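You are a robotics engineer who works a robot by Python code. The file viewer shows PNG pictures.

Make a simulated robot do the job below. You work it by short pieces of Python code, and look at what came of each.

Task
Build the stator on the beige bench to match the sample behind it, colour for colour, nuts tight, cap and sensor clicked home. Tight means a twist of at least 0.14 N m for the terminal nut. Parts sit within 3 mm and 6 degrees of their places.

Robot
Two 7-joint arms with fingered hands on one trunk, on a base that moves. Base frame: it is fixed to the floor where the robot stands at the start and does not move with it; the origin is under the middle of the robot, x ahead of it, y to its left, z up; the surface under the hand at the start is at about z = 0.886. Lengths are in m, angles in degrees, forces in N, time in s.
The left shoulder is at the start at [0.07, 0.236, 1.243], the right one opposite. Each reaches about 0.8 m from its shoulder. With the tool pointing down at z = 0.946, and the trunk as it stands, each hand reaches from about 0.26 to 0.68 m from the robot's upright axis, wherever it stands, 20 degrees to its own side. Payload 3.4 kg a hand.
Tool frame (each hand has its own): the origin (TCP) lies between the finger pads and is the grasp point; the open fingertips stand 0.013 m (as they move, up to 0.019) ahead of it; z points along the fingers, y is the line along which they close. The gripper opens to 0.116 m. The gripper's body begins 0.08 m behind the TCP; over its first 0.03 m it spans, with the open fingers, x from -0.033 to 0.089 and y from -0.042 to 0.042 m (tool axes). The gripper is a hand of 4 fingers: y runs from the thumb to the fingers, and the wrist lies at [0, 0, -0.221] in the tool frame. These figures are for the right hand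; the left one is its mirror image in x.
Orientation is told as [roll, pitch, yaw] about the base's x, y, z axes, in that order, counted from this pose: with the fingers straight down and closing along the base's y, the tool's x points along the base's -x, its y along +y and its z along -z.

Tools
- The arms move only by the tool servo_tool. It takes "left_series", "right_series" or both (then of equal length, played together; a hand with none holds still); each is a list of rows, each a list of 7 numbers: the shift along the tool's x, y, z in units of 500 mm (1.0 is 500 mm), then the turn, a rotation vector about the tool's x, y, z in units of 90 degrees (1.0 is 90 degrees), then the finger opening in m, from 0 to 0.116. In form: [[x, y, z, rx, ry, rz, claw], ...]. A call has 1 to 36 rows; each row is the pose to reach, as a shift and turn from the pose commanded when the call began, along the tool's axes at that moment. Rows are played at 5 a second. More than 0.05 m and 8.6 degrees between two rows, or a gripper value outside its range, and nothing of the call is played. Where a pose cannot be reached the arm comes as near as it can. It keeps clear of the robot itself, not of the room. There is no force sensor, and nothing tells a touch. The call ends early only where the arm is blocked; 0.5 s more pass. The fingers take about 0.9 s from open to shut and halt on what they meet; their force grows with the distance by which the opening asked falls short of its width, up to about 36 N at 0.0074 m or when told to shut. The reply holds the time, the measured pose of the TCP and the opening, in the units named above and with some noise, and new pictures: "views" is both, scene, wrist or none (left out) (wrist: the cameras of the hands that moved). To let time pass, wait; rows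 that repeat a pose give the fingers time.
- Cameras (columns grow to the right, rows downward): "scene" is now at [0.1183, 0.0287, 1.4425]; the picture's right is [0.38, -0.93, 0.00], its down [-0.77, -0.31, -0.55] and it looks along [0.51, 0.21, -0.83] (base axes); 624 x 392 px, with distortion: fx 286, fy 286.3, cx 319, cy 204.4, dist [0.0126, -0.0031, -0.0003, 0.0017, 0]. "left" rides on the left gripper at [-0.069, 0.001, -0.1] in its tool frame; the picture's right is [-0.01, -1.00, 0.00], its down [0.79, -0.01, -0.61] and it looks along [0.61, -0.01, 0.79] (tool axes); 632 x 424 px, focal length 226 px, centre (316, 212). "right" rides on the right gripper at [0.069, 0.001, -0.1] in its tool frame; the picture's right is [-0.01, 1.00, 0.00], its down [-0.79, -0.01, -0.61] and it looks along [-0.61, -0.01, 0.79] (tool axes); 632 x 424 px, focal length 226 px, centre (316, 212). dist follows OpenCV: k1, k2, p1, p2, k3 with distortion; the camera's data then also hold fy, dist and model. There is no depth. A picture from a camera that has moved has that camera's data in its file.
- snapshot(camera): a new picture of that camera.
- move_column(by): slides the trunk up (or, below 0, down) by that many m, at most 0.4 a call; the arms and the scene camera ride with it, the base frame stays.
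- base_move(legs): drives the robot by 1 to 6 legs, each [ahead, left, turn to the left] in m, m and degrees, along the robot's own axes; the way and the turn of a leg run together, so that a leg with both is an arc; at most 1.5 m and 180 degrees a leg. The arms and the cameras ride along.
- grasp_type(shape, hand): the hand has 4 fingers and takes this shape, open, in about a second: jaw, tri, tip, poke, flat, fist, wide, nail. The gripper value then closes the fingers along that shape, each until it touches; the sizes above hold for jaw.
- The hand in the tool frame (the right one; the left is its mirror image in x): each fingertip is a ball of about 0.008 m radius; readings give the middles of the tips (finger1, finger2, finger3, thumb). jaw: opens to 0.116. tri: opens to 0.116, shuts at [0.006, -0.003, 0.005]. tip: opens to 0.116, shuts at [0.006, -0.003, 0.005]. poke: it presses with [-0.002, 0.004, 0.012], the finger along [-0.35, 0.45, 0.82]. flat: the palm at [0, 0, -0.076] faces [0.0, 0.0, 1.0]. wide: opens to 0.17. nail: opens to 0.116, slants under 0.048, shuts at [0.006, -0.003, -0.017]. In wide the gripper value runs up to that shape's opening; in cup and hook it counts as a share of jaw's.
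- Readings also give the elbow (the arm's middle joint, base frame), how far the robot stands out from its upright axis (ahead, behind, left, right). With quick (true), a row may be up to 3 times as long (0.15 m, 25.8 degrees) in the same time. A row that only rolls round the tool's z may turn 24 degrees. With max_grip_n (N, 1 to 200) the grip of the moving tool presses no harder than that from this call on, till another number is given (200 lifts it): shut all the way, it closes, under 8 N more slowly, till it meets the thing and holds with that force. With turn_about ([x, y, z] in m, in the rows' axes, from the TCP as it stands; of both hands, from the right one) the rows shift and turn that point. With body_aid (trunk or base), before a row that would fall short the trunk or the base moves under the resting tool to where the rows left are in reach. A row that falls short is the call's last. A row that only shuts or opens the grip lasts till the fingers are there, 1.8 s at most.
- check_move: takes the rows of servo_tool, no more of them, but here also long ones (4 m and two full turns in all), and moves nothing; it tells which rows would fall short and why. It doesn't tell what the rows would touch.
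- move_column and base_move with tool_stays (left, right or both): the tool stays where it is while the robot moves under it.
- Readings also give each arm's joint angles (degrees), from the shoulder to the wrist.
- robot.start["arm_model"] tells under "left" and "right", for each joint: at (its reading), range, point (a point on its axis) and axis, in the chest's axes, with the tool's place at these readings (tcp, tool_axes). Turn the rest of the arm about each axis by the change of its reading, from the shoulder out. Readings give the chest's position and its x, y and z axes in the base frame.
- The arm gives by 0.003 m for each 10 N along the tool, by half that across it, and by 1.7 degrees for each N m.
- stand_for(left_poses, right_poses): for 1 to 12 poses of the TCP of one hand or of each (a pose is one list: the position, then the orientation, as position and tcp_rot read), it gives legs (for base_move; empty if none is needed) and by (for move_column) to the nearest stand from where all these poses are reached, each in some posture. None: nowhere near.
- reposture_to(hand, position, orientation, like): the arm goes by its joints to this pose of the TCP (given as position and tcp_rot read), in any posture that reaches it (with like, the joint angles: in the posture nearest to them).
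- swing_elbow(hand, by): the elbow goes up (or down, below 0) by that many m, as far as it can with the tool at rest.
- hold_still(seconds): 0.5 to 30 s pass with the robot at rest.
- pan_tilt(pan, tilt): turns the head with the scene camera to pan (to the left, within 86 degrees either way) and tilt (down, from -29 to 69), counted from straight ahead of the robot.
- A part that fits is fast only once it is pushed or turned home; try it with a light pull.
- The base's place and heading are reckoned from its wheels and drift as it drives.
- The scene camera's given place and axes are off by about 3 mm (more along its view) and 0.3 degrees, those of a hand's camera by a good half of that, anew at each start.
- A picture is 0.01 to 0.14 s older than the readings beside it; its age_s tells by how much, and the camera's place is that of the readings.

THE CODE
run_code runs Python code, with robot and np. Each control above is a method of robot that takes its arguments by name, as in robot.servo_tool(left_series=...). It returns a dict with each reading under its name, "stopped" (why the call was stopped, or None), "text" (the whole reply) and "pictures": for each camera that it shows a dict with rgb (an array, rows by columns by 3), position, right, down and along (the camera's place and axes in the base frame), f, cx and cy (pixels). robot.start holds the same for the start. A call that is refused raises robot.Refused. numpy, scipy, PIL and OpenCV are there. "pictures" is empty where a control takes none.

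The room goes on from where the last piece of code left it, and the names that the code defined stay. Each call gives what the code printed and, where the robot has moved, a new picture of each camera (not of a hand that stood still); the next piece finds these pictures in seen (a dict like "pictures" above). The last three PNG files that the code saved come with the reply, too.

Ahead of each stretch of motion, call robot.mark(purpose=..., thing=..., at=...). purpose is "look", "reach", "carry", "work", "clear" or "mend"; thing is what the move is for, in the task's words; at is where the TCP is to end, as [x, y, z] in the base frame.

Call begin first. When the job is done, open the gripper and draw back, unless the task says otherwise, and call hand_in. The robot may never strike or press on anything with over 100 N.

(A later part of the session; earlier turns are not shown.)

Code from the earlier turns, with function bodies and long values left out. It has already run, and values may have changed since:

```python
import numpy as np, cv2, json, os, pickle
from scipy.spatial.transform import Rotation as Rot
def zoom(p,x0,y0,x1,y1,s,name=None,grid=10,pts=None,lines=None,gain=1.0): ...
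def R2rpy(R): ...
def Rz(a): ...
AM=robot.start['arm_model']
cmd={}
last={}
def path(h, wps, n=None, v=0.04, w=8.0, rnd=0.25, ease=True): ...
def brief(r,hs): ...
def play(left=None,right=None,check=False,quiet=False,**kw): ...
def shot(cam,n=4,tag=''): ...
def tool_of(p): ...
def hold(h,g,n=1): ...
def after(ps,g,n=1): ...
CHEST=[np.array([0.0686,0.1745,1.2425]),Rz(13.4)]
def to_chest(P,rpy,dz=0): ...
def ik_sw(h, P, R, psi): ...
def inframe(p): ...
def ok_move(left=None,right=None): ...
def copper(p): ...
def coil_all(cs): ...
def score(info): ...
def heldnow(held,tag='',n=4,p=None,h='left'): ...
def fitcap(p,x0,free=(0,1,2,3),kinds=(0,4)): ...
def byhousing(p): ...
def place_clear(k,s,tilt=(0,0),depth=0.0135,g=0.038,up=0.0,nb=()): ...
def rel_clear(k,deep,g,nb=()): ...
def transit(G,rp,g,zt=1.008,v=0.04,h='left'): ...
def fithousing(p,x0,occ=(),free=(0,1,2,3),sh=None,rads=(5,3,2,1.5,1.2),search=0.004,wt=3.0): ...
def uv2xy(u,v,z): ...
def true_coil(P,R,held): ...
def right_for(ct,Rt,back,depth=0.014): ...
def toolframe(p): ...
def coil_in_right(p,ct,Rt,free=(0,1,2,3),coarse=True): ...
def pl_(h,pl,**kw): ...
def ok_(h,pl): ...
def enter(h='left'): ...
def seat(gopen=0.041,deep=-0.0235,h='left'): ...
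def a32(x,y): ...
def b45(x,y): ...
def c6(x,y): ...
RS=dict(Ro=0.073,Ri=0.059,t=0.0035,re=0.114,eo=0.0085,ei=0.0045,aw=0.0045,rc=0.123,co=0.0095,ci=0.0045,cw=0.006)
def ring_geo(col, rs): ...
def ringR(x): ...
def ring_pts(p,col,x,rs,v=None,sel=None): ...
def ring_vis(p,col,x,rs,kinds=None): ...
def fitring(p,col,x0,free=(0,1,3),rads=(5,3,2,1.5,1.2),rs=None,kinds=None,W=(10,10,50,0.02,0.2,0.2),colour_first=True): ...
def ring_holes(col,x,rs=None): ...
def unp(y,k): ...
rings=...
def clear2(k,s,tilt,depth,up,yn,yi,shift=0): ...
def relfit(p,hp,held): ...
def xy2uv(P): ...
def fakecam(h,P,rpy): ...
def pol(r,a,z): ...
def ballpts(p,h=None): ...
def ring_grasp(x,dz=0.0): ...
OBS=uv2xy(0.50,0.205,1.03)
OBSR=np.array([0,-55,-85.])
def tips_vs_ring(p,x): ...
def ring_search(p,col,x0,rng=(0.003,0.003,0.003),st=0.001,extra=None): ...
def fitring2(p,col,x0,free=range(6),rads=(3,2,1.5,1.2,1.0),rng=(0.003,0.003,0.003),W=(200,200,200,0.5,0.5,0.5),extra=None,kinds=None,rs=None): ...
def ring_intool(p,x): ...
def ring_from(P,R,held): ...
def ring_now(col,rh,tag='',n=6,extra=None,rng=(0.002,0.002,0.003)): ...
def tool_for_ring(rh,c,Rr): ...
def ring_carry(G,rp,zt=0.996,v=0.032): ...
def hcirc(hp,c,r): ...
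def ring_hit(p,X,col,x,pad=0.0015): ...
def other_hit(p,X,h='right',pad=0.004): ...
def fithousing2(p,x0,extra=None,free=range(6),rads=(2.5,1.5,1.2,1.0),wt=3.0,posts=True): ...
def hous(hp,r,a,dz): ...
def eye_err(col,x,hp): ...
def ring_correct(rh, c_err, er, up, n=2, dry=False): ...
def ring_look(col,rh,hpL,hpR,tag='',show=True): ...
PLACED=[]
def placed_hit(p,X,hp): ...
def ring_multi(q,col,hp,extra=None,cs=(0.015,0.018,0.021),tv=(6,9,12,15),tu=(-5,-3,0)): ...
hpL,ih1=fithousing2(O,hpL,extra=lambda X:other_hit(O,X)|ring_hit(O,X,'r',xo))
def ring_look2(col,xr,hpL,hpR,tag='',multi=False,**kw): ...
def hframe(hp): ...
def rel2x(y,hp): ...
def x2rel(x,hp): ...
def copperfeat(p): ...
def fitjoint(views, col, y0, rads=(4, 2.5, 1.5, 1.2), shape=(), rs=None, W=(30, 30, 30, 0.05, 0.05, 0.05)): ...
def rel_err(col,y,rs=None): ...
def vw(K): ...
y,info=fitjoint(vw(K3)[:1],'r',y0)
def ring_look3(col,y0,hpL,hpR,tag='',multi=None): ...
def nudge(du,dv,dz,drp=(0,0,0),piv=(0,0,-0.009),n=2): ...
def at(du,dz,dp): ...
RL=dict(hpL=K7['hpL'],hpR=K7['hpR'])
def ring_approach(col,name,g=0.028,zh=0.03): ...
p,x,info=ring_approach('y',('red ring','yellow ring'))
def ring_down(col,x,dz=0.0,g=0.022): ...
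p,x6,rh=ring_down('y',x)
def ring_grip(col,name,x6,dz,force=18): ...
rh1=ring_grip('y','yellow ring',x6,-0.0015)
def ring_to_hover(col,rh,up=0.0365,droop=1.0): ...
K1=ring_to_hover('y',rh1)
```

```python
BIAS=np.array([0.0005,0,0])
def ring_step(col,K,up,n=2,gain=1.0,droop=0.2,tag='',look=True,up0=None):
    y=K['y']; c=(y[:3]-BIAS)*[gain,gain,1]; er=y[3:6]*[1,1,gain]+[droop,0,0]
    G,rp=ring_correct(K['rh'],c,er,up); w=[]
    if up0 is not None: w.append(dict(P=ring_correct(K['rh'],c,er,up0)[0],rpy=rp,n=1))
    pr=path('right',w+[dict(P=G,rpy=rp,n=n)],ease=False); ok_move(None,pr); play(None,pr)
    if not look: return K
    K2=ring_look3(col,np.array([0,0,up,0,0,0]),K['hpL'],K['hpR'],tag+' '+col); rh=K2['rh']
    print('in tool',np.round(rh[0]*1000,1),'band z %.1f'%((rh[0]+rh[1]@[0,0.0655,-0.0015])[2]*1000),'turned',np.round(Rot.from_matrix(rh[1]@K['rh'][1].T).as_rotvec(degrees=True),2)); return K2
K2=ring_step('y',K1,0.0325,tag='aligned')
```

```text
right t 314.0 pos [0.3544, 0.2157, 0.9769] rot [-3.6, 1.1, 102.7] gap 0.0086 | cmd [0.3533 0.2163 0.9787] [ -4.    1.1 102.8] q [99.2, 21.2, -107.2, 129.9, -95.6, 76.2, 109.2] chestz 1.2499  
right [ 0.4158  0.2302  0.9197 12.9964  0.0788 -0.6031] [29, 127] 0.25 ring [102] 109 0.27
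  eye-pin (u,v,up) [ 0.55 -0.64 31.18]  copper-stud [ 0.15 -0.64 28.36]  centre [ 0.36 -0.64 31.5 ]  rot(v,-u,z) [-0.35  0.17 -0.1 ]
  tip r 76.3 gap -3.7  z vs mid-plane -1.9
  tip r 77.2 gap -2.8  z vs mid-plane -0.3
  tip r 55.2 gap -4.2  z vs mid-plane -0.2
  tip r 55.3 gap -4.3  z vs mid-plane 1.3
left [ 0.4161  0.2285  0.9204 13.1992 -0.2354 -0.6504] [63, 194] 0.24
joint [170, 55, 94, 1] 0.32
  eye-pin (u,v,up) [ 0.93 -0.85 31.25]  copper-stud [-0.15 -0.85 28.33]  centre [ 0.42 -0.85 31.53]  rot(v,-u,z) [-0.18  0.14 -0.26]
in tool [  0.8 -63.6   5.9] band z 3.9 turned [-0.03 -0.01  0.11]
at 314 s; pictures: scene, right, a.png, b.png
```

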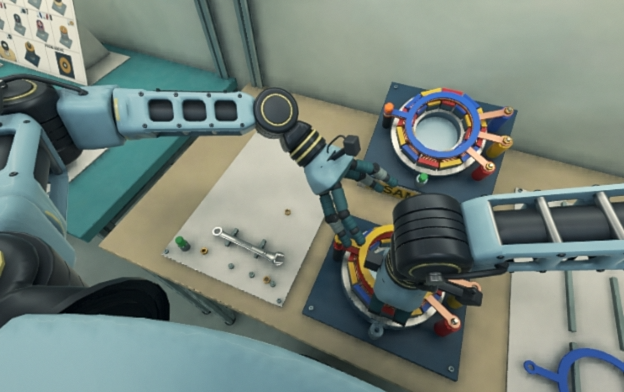

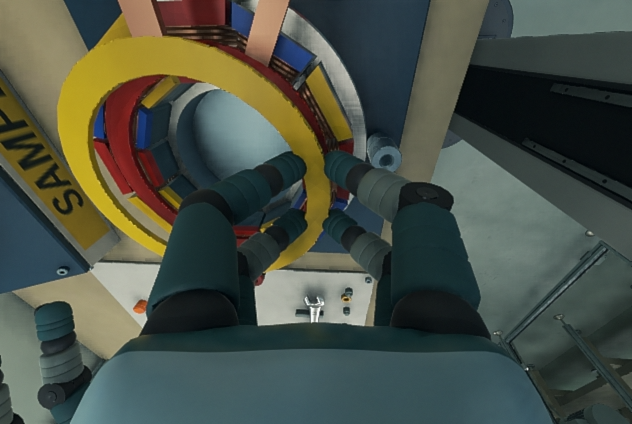

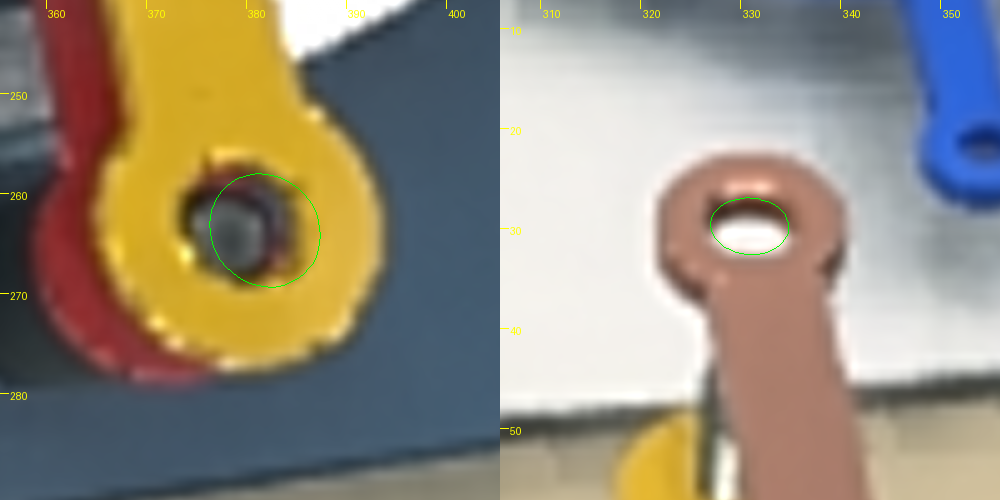

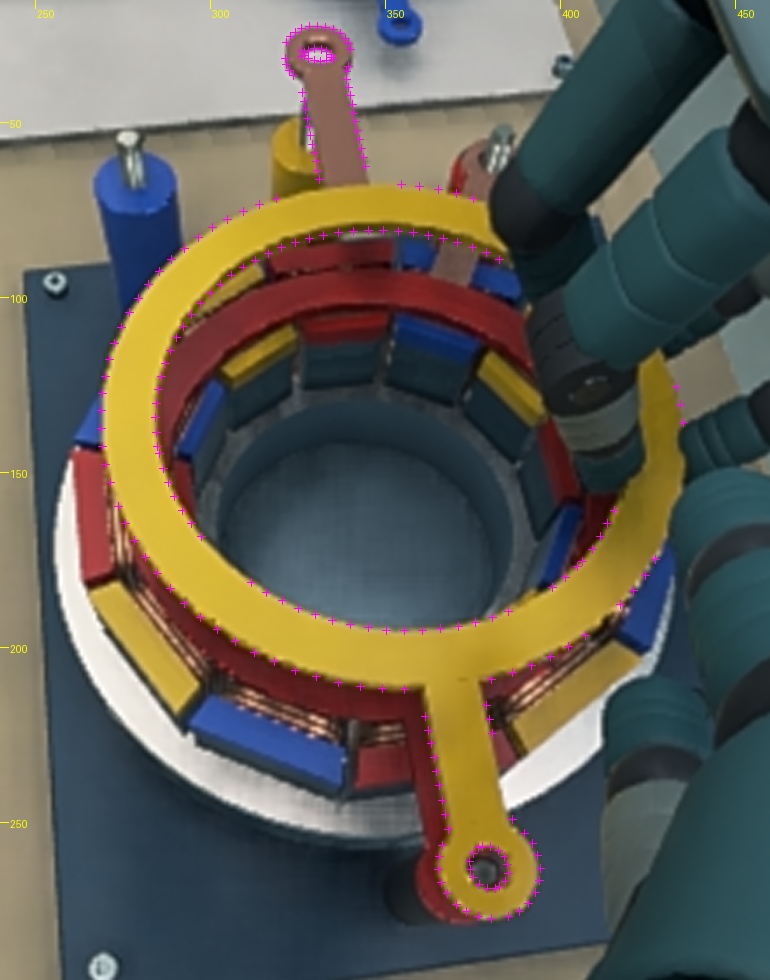

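```python
K3=ring_step('y',K2,0.0205,n=3,gain=0.75,droop=0.0,tag='engaged',up0=0.031)
```

```text
right t 315.3 pos [0.3546, 0.2144, 0.9673] rot [-3.8, 1.1, 103.2] gap 0.0086 | cmd [0.3532 0.2167 0.9679] [ -3.8   0.9 103. ] q [98.2, 21.0, -108.5, 129.5, -97.5, 75.4, 109.0] chestz 1.2499  
right [ 0.4155  0.23    0.9187 12.5321  0.0675 -0.2574] [32, 105] 0.31 ring [105] 109 0.22
  eye-pin (u,v,up) [-0.76  0.27 20.88]  copper-stud [ 1.6   0.28 18.29]  centre [ 0.36  0.27 21.31]  rot(v,-u,z) [-0.6   0.22  0.57]
  tip r 76.3 gap -3.7  z vs mid-plane -1.7
  tip r 77.2 gap -2.8  z vs mid-plane 0.0
  tip r 55.2 gap -4.2  z vs mid-plane 0.1
  tip r 55.3 gap -4.3  z vs mid-plane 1.4
left [ 0.4161  0.2284  0.9204 13.2888 -0.005  -0.4052] [63, 190] 0.22
joint [166, 54, 91, 2] 0.28
  eye-pin (u,v,up) [ 0.09  0.15 20.31]  copper-stud [ 0.61  0.16 19.15]  centre [ 0.34  0.15 21.42]  rot(v,-u,z) [-0.63  0.57  0.13]
in tool [  0.8 -63.6   6. ] band z 4.1 turned [ 0.08  0.13 -0.02]
at 315 s; pictures: scene, right, a.png, b.png
```

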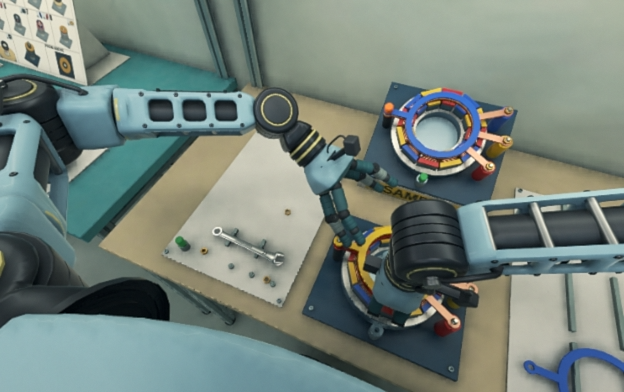

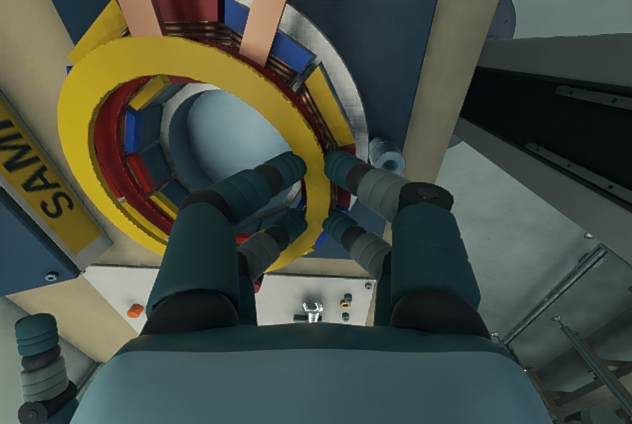

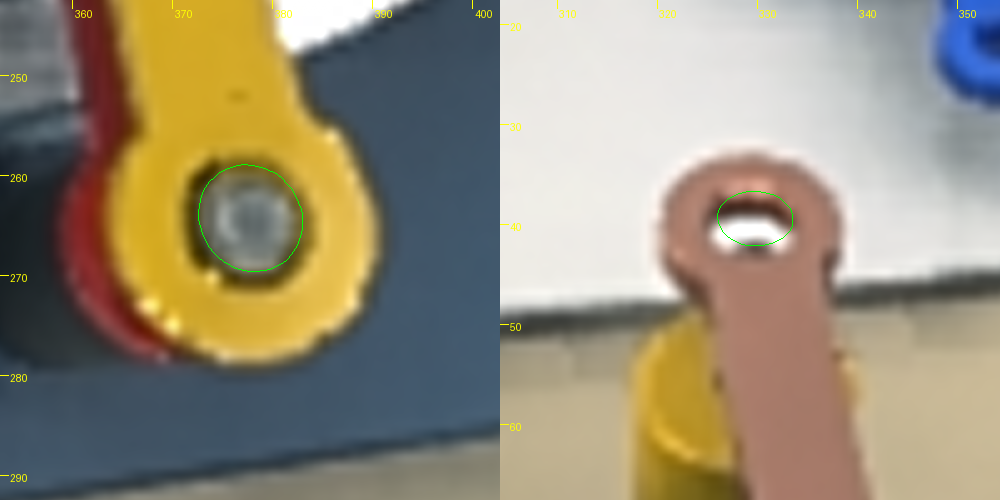

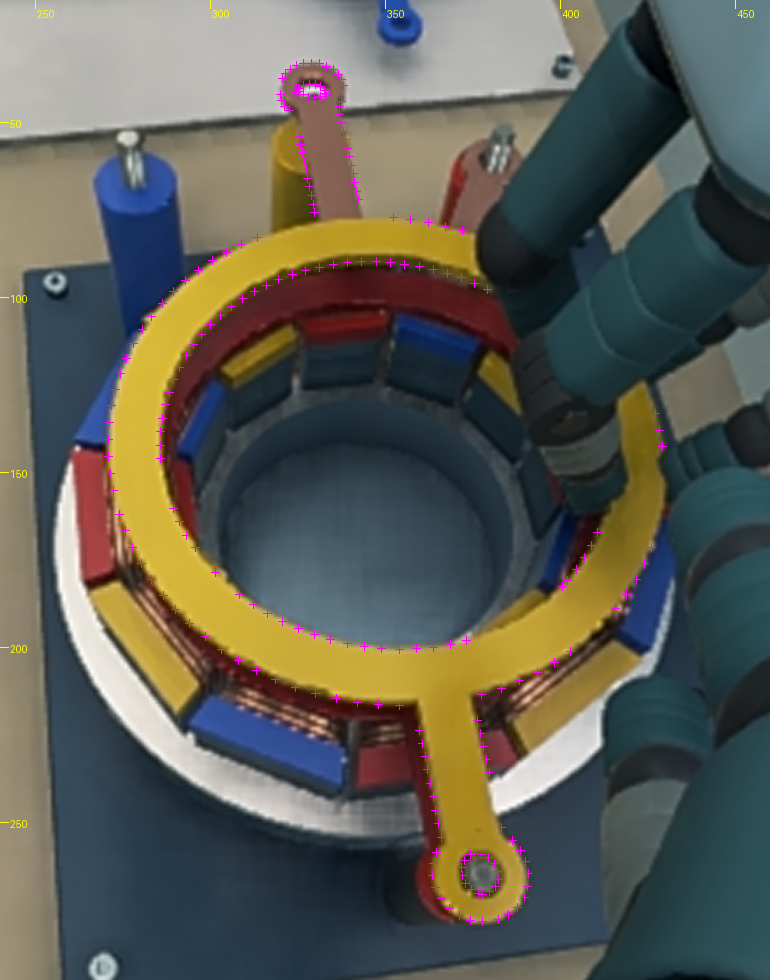

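```python
pr=path('right',[dict(dP=[0,0,-0.008],n=3)],ease=False); pr=after(pr,0.0,1); ok_move(None,pr); play(None,pr)
O=inframe(shot('left',4,'obs yellow low')); zoom(O,300,20,400,90,6,'c.png',grid=10)
print(last['right_finger_gap'])
if last['right_finger_gap']>0.006:
    robot.mark(purpose='clear',thing='yellow ring',at=(cmd['right']['P']+[0,0,0.03]).tolist())
    play(None,hold('right',0.016,1))
K4=ring_look3('y',np.array([0,0,0.0075,0,0,0]),K3['hpL'],K3['hpR'],'yellow placed')
```

```text
right t 316.3 pos [0.3527, 0.2155, 0.9598] rot [-3.8, 1.1, 103.2] gap 0.0086 | cmd [0.3532 0.2167 0.9599] [ -3.8   0.9 103. ] q [97.4, 20.6, -109.4, 129.1, -98.8, 74.8, 109.3] chestz 1.25  
0.0086
right t 317.5 pos [0.353, 0.2159, 0.9595] rot [-3.8, 1.0, 103.2] gap 0.0165 | cmd [0.3532 0.2167 0.9599] [ -3.8   0.9 103. ] q [97.4, 20.6, -109.5, 129.1, -98.9, 74.8, 109.4] chestz 1.2499  
right [ 0.4153  0.2299  0.9187 13.1073  0.5329  0.0953] [37, 177] 0.23 ring [106] 116 0.24
  eye-pin (u,v,up) [0.9  0.44 9.4 ]  copper-stud [-0.01  0.45  7.74]  centre [ 0.47  0.45 10.28]  rot(v,-u,z) [ 1.71  0.44 -0.23]
  tip r 79.5 gap -0.5  z vs mid-plane -0.9
  tip r 79.5 gap -0.5  z vs mid-plane -0.4
  tip r 52.3 gap -1.3  z vs mid-plane 1.3
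  tip r 52.0 gap -1.0  z vs mid-plane 2.7
left [ 0.416   0.2287  0.9205 13.1518 -0.1471 -0.6475] [78, 252] 0.26
joint [149, 50, 92, 2] 0.33
  eye-pin (u,v,up) [ 0.79  0.11 10.85]  copper-stud [1.03 0.11 6.13]  centre [ 0.91  0.11 10.27]  rot(v,-u,z) [ 2.04 -0.3   0.06]
at 318 s; pictures: scene, right, c.png, a.png, b.png
```

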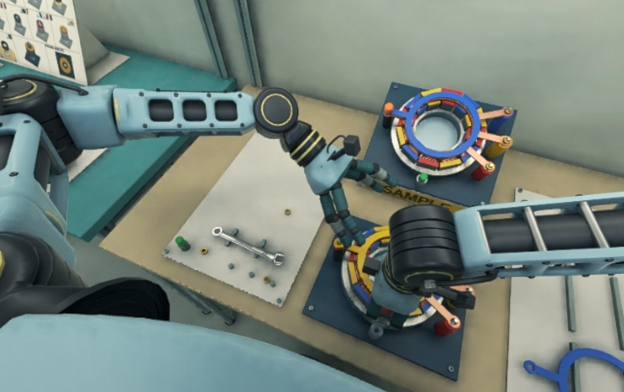

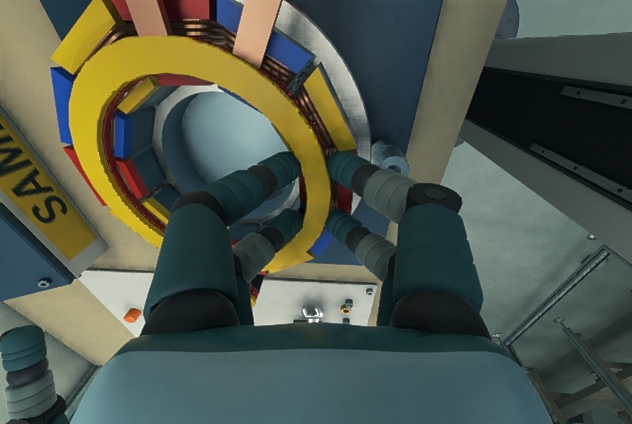

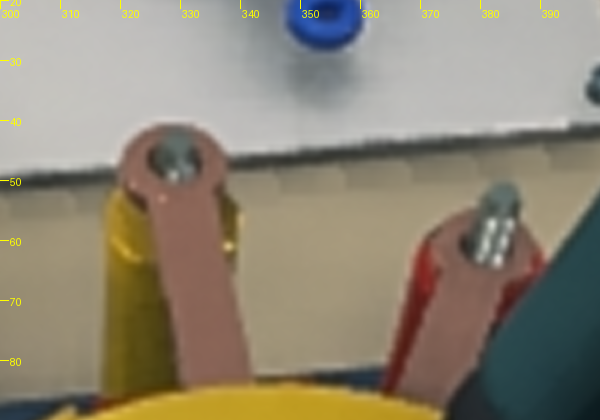

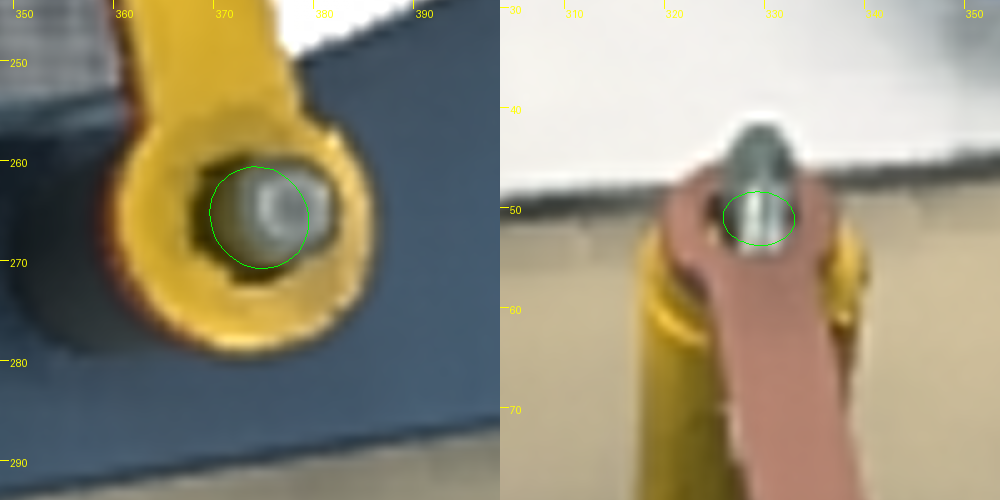

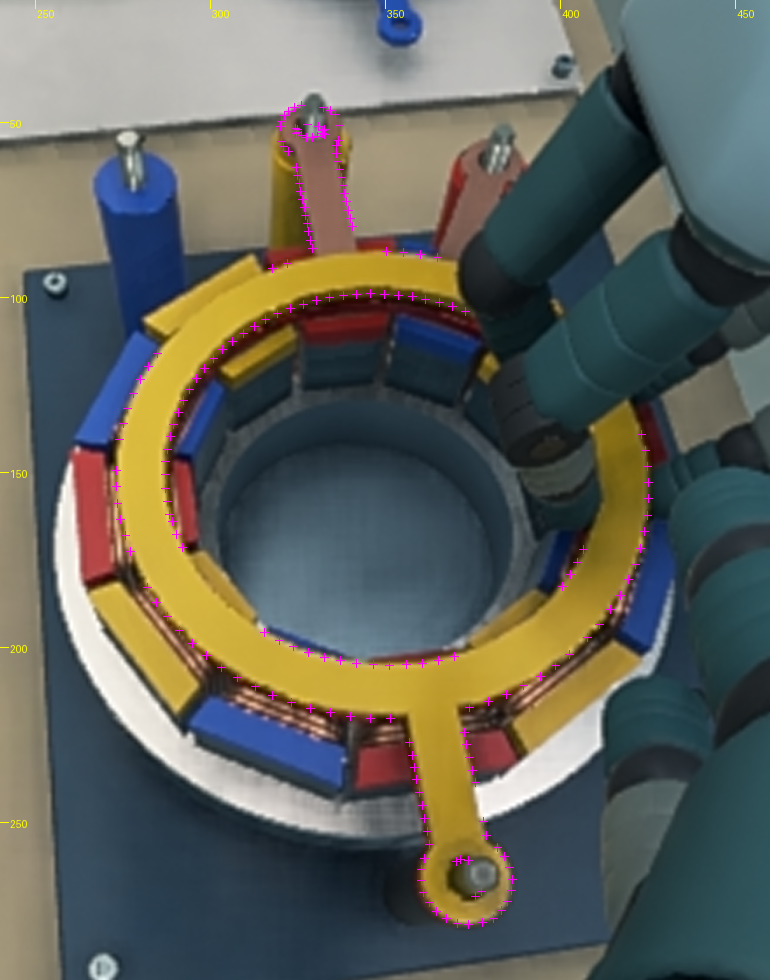

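```python
play(None,hold('right',0.024,1),quiet=True)
PLACED.append('y'); RL.update(hpL=K4['hpL'],hpR=K4['hpR'])
def ring_approach(col,name,g=0.028,zh=0.03,far=0.2):
    G,rp=ring_grasp(rings[col]); P0=cmd['right']['P'].copy(); r0=cmd['right']['rpy'].copy(); d=G-P0; d[2]=0; u=d/np.linalg.norm(d)
    pr=path('right',[dict(P=[P0[0],P0[1],0.985],v=0.012)],ease=False); ok_move(None,pr); play(None,pr,quiet=True)
    robot.mark(purpose='reach',thing=name[1],at=G.tolist())
    pr=path('right',[dict(P=np.r_[(P0+0.03*u)[:2],1.002],rpy=r0+(rp-r0)*0.2,v=0.025),dict(P=np.r_[(P0+far*u)[:2],1.002],rpy=r0+(rp-r0)*0.7,g=g,v=0.042),
        dict(P=G+[0,0,zh+0.02]-0.015*u,rpy=rp,v=0.042),dict(P=G+[0,0,zh],v=0.02)]); ok_move(None,pr); play(None,pr)
    p=inframe(shot('right',8,'hover ring '+col))
    x,info=fitring2(p,col,rings[col],free=(0,1,2,3),rng=(0.006,0.006,0.002),rads=(5,3,2,1.5,1.2,1.0),W=(100,100,200,0.1,0.5,0.5)); print(np.round(x,4),info['n'],info['N'],round(info['med'],2))
    zoom(p,30,0,430,320,3,'a.png',grid=50,pts=info['pts']); return p,x,info
rings['b']=np.array([0.4378,-0.1386,0.899,102.6,0,0])
p,x,info=ring_approach('b',('yellow ring','blue ring'),far=0.19)
O=inframe(shot('left',8,'obs yellow placed')); zoom(O,240,15,460,295,3.5,'b.png',grid=50)
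hpL,_=fithousing2(O,RL['hpL'],extra=lambda X:placed_hit(O,X,RL['hpL']))
y,io=fitjoint([(O,hpL,None)],'y',np.array([0.0005,0,0.0075,0,0,0])); rel_err('y',y);
```

```text
Traceback (most recent call last):
  File "code129", line 13, in <module>
    p,x,info=ring_approach('b',('yellow ring','blue ring'),far=0.19)
             ~~~~~~~~~~~~~^^^^^^^^^^^^^^^^^^^^^^^^^^^^^^^^^^^^^^^^^^
  File "code129", line 8, in ring_approach
    dict(P=G+[0,0,zh+0.02]-0.015*u,rpy=rp,v=0.042),dict(P=G+[0,0,zh],v=0.02)]); ok_move(None,pr); play(None,pr)
                                                                                ~~~~~~~^^^^^^^^^
RuntimeError: right hand would fall short: row 4, 5, 6, 7, 8, 9, 10, 11, 12 (row 4: joint 4 at its end (1 is at the shoulder); short by 0.03 m and 0.0 degrees; another posture of the arm reaches the last pose; with body_aid the robot looks for a place from which the rows are in reach)
right fingertips at the last pose, as now bent (base frame): [[0.363, -0.176, 0.928], [0.354, -0.139, 0.927], [0.393, -0.13, 0.927], [0.402, -0.168, 0.927]]
at 320 s; pictures: scene, right
```

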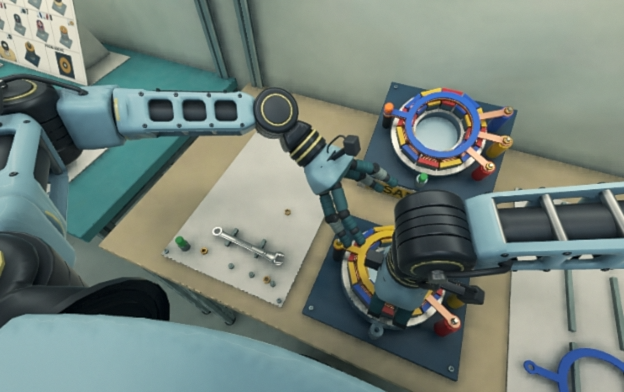

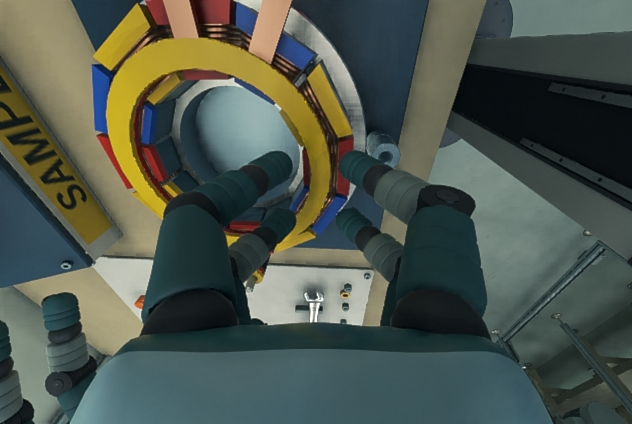

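```python
O=inframe(shot('left',8,'obs yellow placed'))
CHEST[0]=np.array(last['chest position']); print(CHEST[0],AM['right']['range'],last['right_joint angles'])
Sh=CHEST[0]+CHEST[1]@np.array(AM['right']['point'][1]); print('shoulder',Sh,xy2uv(Sh))
G,rp=ring_grasp(rings['b']); print(G,xy2uv(G))
def margins(h,P,rpy,psis=(-40,-20,0,20)):
    out=[]
    for psi in psis:
        s=[a for a in ik_sw(h,*to_chest(P,rpy),psi)]
        s=[a for a in s if (a[0][5]>0)==(h=='right') and abs(a[0][1])<90.5]
        if s: a=max(s,key=lambda a:a[1]); out.append((psi,np.round(a[0]).astype(int).tolist(),round(a[1])))
    return out
for dz in (0,0.03,0.06): print(dz,margins('right',G+[0,0,dz],rp))
for u,v,z in ((0.40,0.1,1.0),(0.42,0.05,1.0),(0.43,0.0,1.0),(0.44,-0.05,0.99),(0.43,-0.1,0.97),(0.40,-0.17,0.95),(0.36,-0.22,0.94)):
    print(u,v,z,margins('right',uv2xy(u,v,z),rp,(-20,0)))
```

```text
[0.0696 0.1764 1.2499] [[-66.0, 170.0], [-23.0, 147.0], [-147.0, 147.0], [2.0, 144.0], [-164.0, 164.0], [-115.0, 115.0], [-172.0, 172.0]] [99.5, 21.7, -106.1, 130.2, -94.8, 76.8, 108.6]
shoulder [ 0.1905 -0.0395  1.2498] [ 0.1768 -0.0813]
[ 0.3768 -0.1522  0.9025] [ 0.3329 -0.2331]
0 [(-40, [-43, 27, 35, 140, -136, 106, 2], 4), (-20, [-57, 42, 39, 140, -125, 93, 14], 4), (0, [-78, 56, 51, 140, -117, 77, 23], -12), (20, [-115, 65, 78, 140, -111, 61, 31], -49)]
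0.03 [(-40, [-42, 29, 40, 143, -131, 111, 4], 1), (-20, [-58, 44, 45, 143, -120, 96, 15], 1), (0, [-82, 56, 60, 143, -112, 80, 23], -16), (20, [-119, 61, 87, 143, -105, 63, 29], -53)]
0.06 [(-40, [-40, 32, 44, 146, -125, 116, 7], -2), (-20, [-58, 45, 52, 146, -114, 100, 17], -2), (0, [-85, 55, 69, 146, -105, 83, 23], -19), (20, [-121, 58, 96, 146, -98, 65, 27], -55)]
0.4 0.1 1.0 [(-20, [66, 31, -76, 132, -105, 104, 97], 11), (0, [88, 33, -94, 132, -95, 87, 100], 12)]
0.42 0.05 1.0 [(-20, [61, 42, -70, 134, -105, 104, 87], 10), (0, [88, 45, -94, 134, -95, 87, 90], 10)]
0.43 0.0 1.0 [(-20, [54, 53, -61, 137, -105, 105, 78], 7), (0, [87, 57, -93, 137, -95, 87, 81], 7)]
0.44 -0.05 0.99 [(-20, [41, 61, -48, 137, -107, 103, 66], 7), (0, [84, 68, -93, 137, -97, 86, 70], 7)]
0.43 -0.1 0.97 [(-20, [15, 67, -24, 138, -111, 101, 55], 6), (0, [72, 80, -85, 138, -102, 84, 60], 6)]
0.4 -0.17 0.95 [(-20, [-31, 63, 20, 140, -115, 99, 37], 4), (0, [-66, 80, 48, 140, -106, 82, 43], 0)]
0.36 -0.22 0.94 [(-20, [-52, 51, 41, 141, -118, 98, 22], 3), (0, [-80, 64, 60, 141, -109, 81, 29], -14)]
at 320 s; pictures: none, as the robot has not moved
```

```python
def q4_for(h,P,rpy,dz):
    s=ik_sw(h,*to_chest(P,rpy,dz),-10)
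    return round(s[0][0][3]) if s else None
T=[('right',G,rp),('right',G+[0,0,0.04],rp),('right',uv2xy(0.38,-0.05,1.0),rp),('right',uv2xy(0.394,0.13,0.99),rp),('left',OBS,OBSR),
   ('left',[0.243,0.577,0.89],[0,0,0]),('left',[0.228,0.615,0.92],[0,0,0]),('left',[0.273,0.428,0.89],[0,0,0]),('left',[0.58,0.541,0.9],[0,0,0]),('left',[0.497,0.137,0.965],[0,0,0]),('left',[0.308,0.206,0.94],[0,0,0]),('right',[0.308,0.206,0.94],[0,0,0])]
for dz in (0,0.05,0.08,0.11): print(dz,[q4_for(h,P,r,dz) for h,P,r in T])
print(robot.stand_for(right_poses=[list(map(float,np.r_[G+[0,0,0.04],rp])),list(map(float,np.r_[uv2xy(0.38,-0.05,1.0),rp])),list(map(float,np.r_[uv2xy(0.394,0.13,0.99),rp]))])['text'])
hpL,_=fithousing2(O,RL['hpL'],extra=lambda X:placed_hit(O,X,RL['hpL']))
y,io=fitjoint([(O,hpL,lambda X:other_hit(O,X,pad=0.002))],'y',np.array([0.0005,0,0.0075,0,0,0])); rel_err('y',y);
```

```text
0 [140, 144, 150, 128, 114, 137, 137, 143, 60, 69, 124, 133]
0.05 [134, 139, 147, 126, 110, 131, 131, 136, 52, 66, 119, 128]
0.08 [129, 135, 144, 123, 106, 126, 127, 131, 46, 62, 116, 125]
0.11 [124, 131, 141, 120, 103, 121, 123, 126, 36, 58, 112, 121]
legs: []
by: 0.1
  eye-pin (u,v,up) [ 0.26 -0.39  7.25]  copper-stud [ 1.1  -0.39  4.24]  centre [ 0.66 -0.39  7.48]  rot(v,-u,z) [0.8  0.12 0.2 ]
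at 320 s; pictures: scene
```

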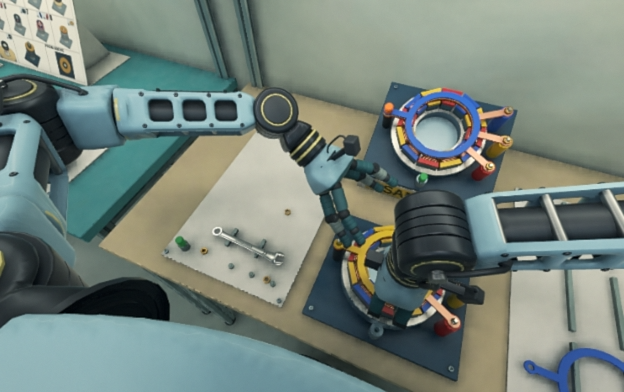

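```python
robot.mark(purpose='reach',thing='blue ring',at=G.tolist())
r=robot.move_column(by=0.08,tool_stays='both'); last.update(r); print(r['text'][:600]); brief(r,['left','right']); CHEST[0]=np.array(last['chest position'])
for h in ('left','right'):
    p=shot(h,8,'after column'); P,R=tool_of(p); print(h,np.round(P,4),np.round(R2rpy(R),2))
    p=inframe(p); hp,ih=fithousing2(p,RL['hpL' if h=='left' else 'hpR'],extra=(lambda X:placed_hit(p,X,RL['hpL'])|other_hit(p,X)) if h=='left' else (lambda X:placed_hit(p,X,RL['hpR'])),rads=(6,4,2.5,1.5,1.2,1.0)); print(np.round(hp,4),ih['nn'],round(ih['med'],2))
```

```text
clock: 321.6
left_position: [0.4409, 0.314, 1.0279]
left_tcp_rot: [-0.4, -55.1, -84.7]
left_finger_gap: 0.1161
left_shape: tip
left_fingertips: [[-0.0194, 0.0663, 0.0046], [0.0195, 0.0658, 0.0053], [0.0188, -0.0666, 0.0051], [-0.0176, -0.0665, 0.0046]]
left_joint angles: [67.7, 55.4, -95.0, 106.5, 128.2, -42.0, 11.8]
left_elbow: [0.1931, 0.6651, 1.2603]
right_position: [0.3548, 0.2154, 0.9829]
right_tcp_rot: [-3.8, 1.0, 103.1]
right_finger_gap: 0.0231
right_shape: tip
right_fingertips: [[0.0186, 0.02, 0.0038], [-0.0194, 0.02, 0.0046], [-0.0188, -0.0204, 0.0051], [0.0183, -0.0204, 0.0052]]
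righ
left t 321.6 pos [0.4409, 0.314, 1.0279] rot [-0.4, -55.1, -84.7] gap 0.1161 | cmd [0.4411 0.3122 1.03  ] [  0. -55. -85.] q [67.7, 55.4, -95.0, 106.5, 128.2, -42.0, 11.8] chestz 1.3309  
right t 321.6 pos [0.3548, 0.2154, 0.9829] rot [-3.8, 1.0, 103.1] gap 0.0231 | cmd [0.3532 0.2167 0.985 ] [ -3.8   0.9 103. ] q [91.6, 17.7, -116.8, 124.7, -107.9, 69.9, 111.0] chestz 1.3309  
left [0.4411 0.3153 1.0279] [ -0.23 -54.95 -84.81]
[ 0.4163  0.2284  0.9215 13.2063 -0.2202 -0.5817] [68, 297] 0.25
right [0.3553 0.2163 0.9826] [ -3.7    1.   103.06]
[ 0.4155  0.2301  0.9211 13.0906  0.5691 -0.016 ] [45, 261] 0.25
at 322 s; pictures: scene
```

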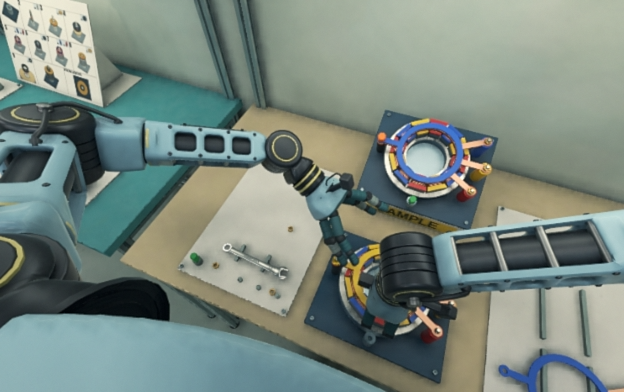

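```python
cmd['right']['P']=cmd['right']['P']+[0,0,-0.002]; cmd['left']['P']=cmd['left']['P']+[0,0,-0.001]
G,rp=ring_grasp(rings['b']); r0=cmd['right']['rpy'].copy()
pr=path('right',[dict(P=uv2xy(0.41,0.085,0.998),rpy=r0+(rp-r0)*0.3,v=0.025),dict(P=uv2xy(0.428,0.0,0.998),rpy=r0+(rp-r0)*0.6,g=0.028,v=0.04),dict(P=uv2xy(0.425,-0.09,0.985),rpy=rp,v=0.04),dict(P=uv2xy(0.38,-0.19,0.955),v=0.04),dict(P=G+[0,0,0.03],v=0.025)])
print(len(pr)); ok_move(None,pr); play(None,pr)
p=inframe(shot('right',8,'hover ring b'))
x,info=fitring2(p,'b',rings['b'],free=(0,1,2,3),rng=(0.006,0.006,0.002),rads=(5,3,2,1.5,1.2,1.0),W=(100,100,200,0.1,0.5,0.5)); print(np.round(x,4),info['n'],info['N'],round(info['med'],2))
zoom(p,30,0,430,320,3,'a.png',grid=50,pts=info['pts'])
```

```text
14
right t 325.6 pos [0.3762, -0.1528, 0.9341] rot [0.2, 0.0, 102.8] gap 0.0277 | cmd [ 0.3768 -0.1522  0.9325] [  0.    0.  102.6] q [83.2, 109.7, -126.2, 133.4, -120.7, 59.0, 32.4] chestz 1.3342  
[  0.438   -0.14     0.8984 102.8587   0.       0.    ] [126] 135 0.19
at 326 s; pictures: scene, right, a.png
```

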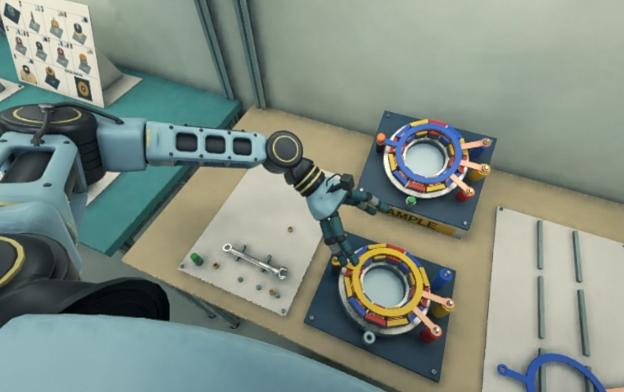

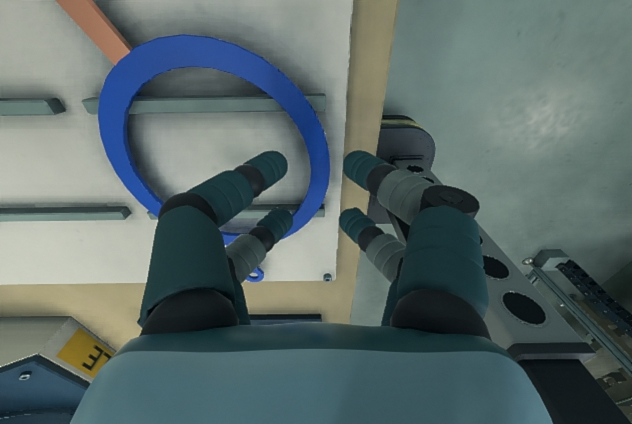

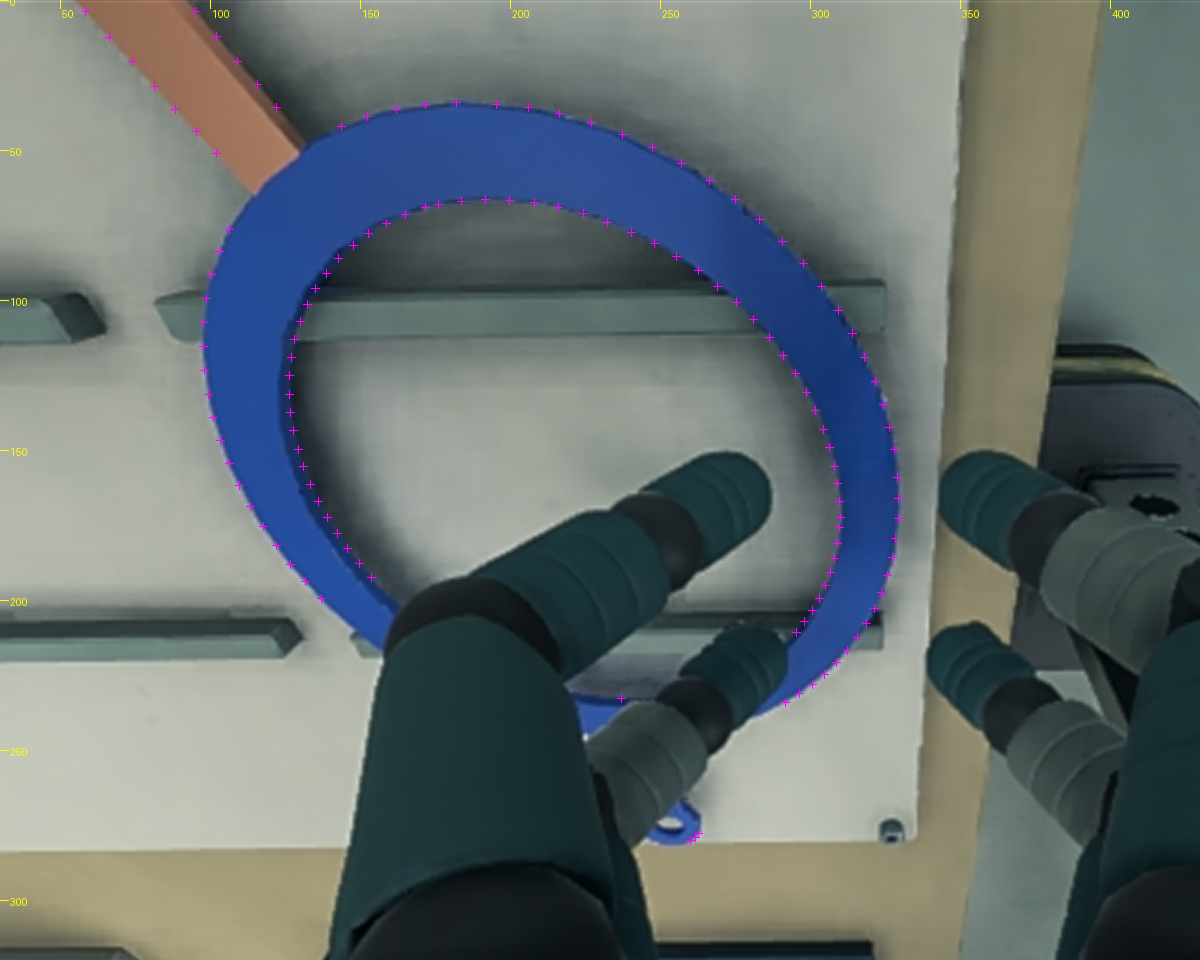

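```python
p,x6,rh=ring_down('b',x,dz=-0.0003)
```

```text
right t 327.1 pos [0.3767, -0.1549, 0.9025] rot [0.2, -0.1, 102.8] gap 0.0211 | cmd [ 0.377  -0.1539  0.9016] [  0.    0.  102.9] q [75.6, 102.9, -125.0, 128.7, -123.2, 51.6, 37.3] chestz 1.3324  
[  0.437   -0.1403   0.8983 103.0799   0.0794  -0.4454] [126] 140 0.18
  tip r 82.5 gap 2.5  z vs mid-plane -0.4
  tip r 81.8 gap 1.8  z vs mid-plane 0.5
  tip r 45.7 gap 5.3  z vs mid-plane 0.2
  tip r 46.6 gap 4.4  z vs mid-plane -0.3
in tool [  0.1 -61.5   3.2] band mid-plane z in tool 5.3
at 327 s; pictures: scene, right, a.png
```

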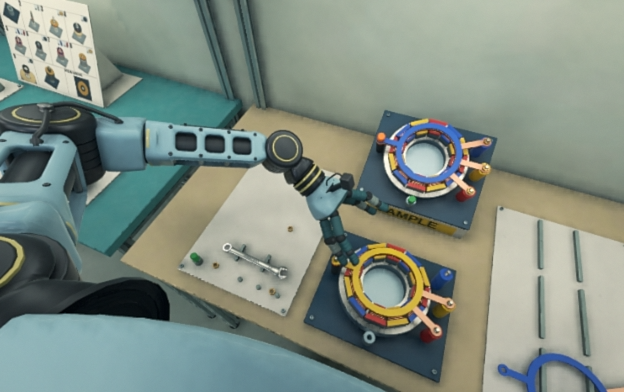

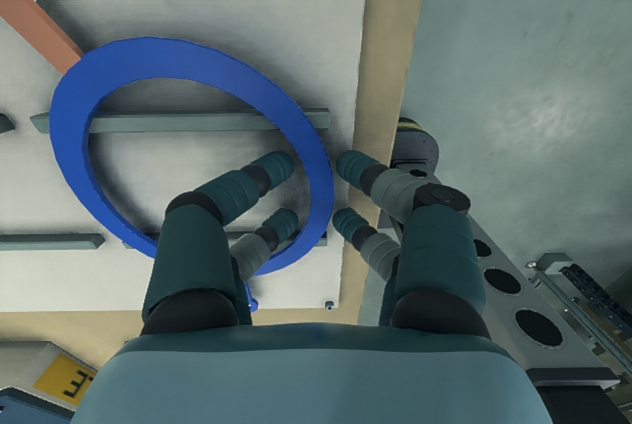

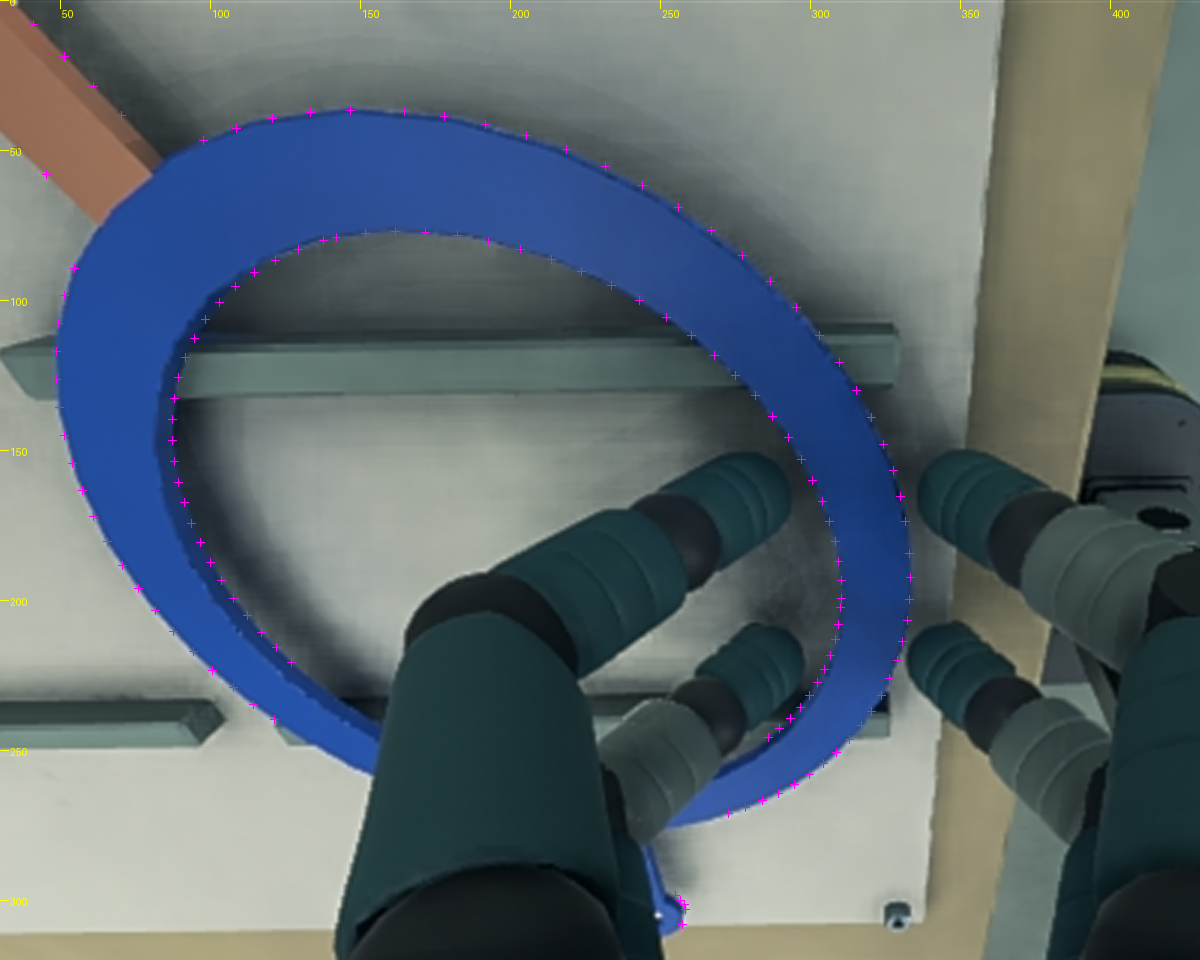

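```python
def ring_grip(col,name,x6,dz,force=18):
    P=cmd['right']['P']+[0,0,dz]; rp=cmd['right']['rpy'].copy(); g=cmd['right']['g']
    play(None,[(P,rp,0.0)]*4,max_grip_n=force)
    pg=inframe(shot('right',6,'gripped ring '+col)); xg,ig=fitring2(pg,col,x6,rng=(0.002,0.002,0.002)); print(np.round(xg,4),ig['n'],round(ig['med'],2)); tips_vs_ring(pg,xg)
    rh=ring_intool(pg,xg); zb=(rh[0]+rh[1]@[0,0.0655,-0.0015])[2]; print('band mid-plane z in tool %.1f'%(zb*1000),last['right_fingertips'])
    if not 0.0032<zb<0.0064: raise RuntimeError('band height off')
    robot.mark(purpose='carry',thing=name,at=pol(0.0625,193.08,0.965).tolist())
    pr=path('right',[dict(dP=[0,0,0.02],v=0.007)]); ok_move(None,pr); play(None,pr)
    rh1,p,x,info=ring_now(col,rh,'lifted ring '+col); tips_vs_ring(p,x); print('band mid-plane z in tool %.1f'%((rh1[0]+rh1[1]@[0,0.0655,-0.0015])[2]*1000))
    zoom(p,30,0,430,320,3,'a.png',grid=50,pts=info['pts']); return rh1
rh1=ring_grip('b','blue ring',x6,0.0003)
```

```text
right t 328.8 pos [0.3767, -0.1549, 0.9023] rot [0.2, -0.1, 102.9] gap 0.0087 | cmd [ 0.377  -0.1539  0.9019] [  0.    0.  102.9] q [75.6, 102.9, -125.0, 128.7, -123.1, 51.6, 37.2] chestz 1.3324  
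[  0.4381  -0.1403   0.8991 102.8515   0.1009  -0.2   ] [104] 0.14
  tip r 77.1 gap -2.9  z vs mid-plane -0.9
  tip r 77.2 gap -2.8  z vs mid-plane -0.2
  tip r 54.9 gap -3.9  z vs mid-plane 0.6
  tip r 55.2 gap -4.2  z vs mid-plane 0.5
band mid-plane z in tool 4.5 [[0.0194, 0.0123, 0.0054], [-0.0191, 0.0122, 0.0047], [-0.0188, -0.0111, 0.0038], [0.0183, -0.0105, 0.004]]
right t 330.1 pos [0.3783, -0.1548, 0.9239] rot [0.4, 0.1, 102.7] gap 0.0087 | cmd [ 0.377  -0.1539  0.9219] [  0.    0.  102.9] q [75.8, 106.7, -121.5, 131.8, -120.7, 55.2, 34.5] chestz 1.3324  
lifted ring b [  0.4381  -0.1404   0.9172 102.6845  -0.4694   1.333 ] [106] 0.12 in tool [  0.5 -62.6   4.7] turned [-1.62  0.22  0.16]
  tip r 76.5 gap -3.5  z vs mid-plane 0.8
  tip r 77.2 gap -2.8  z vs mid-plane -0.3
  tip r 55.0 gap -4.0  z vs mid-plane 1.1
  tip r 55.2 gap -4.2  z vs mid-plane 0.8
band mid-plane z in tool 4.5
at 330 s; pictures: scene, right, a.png
```

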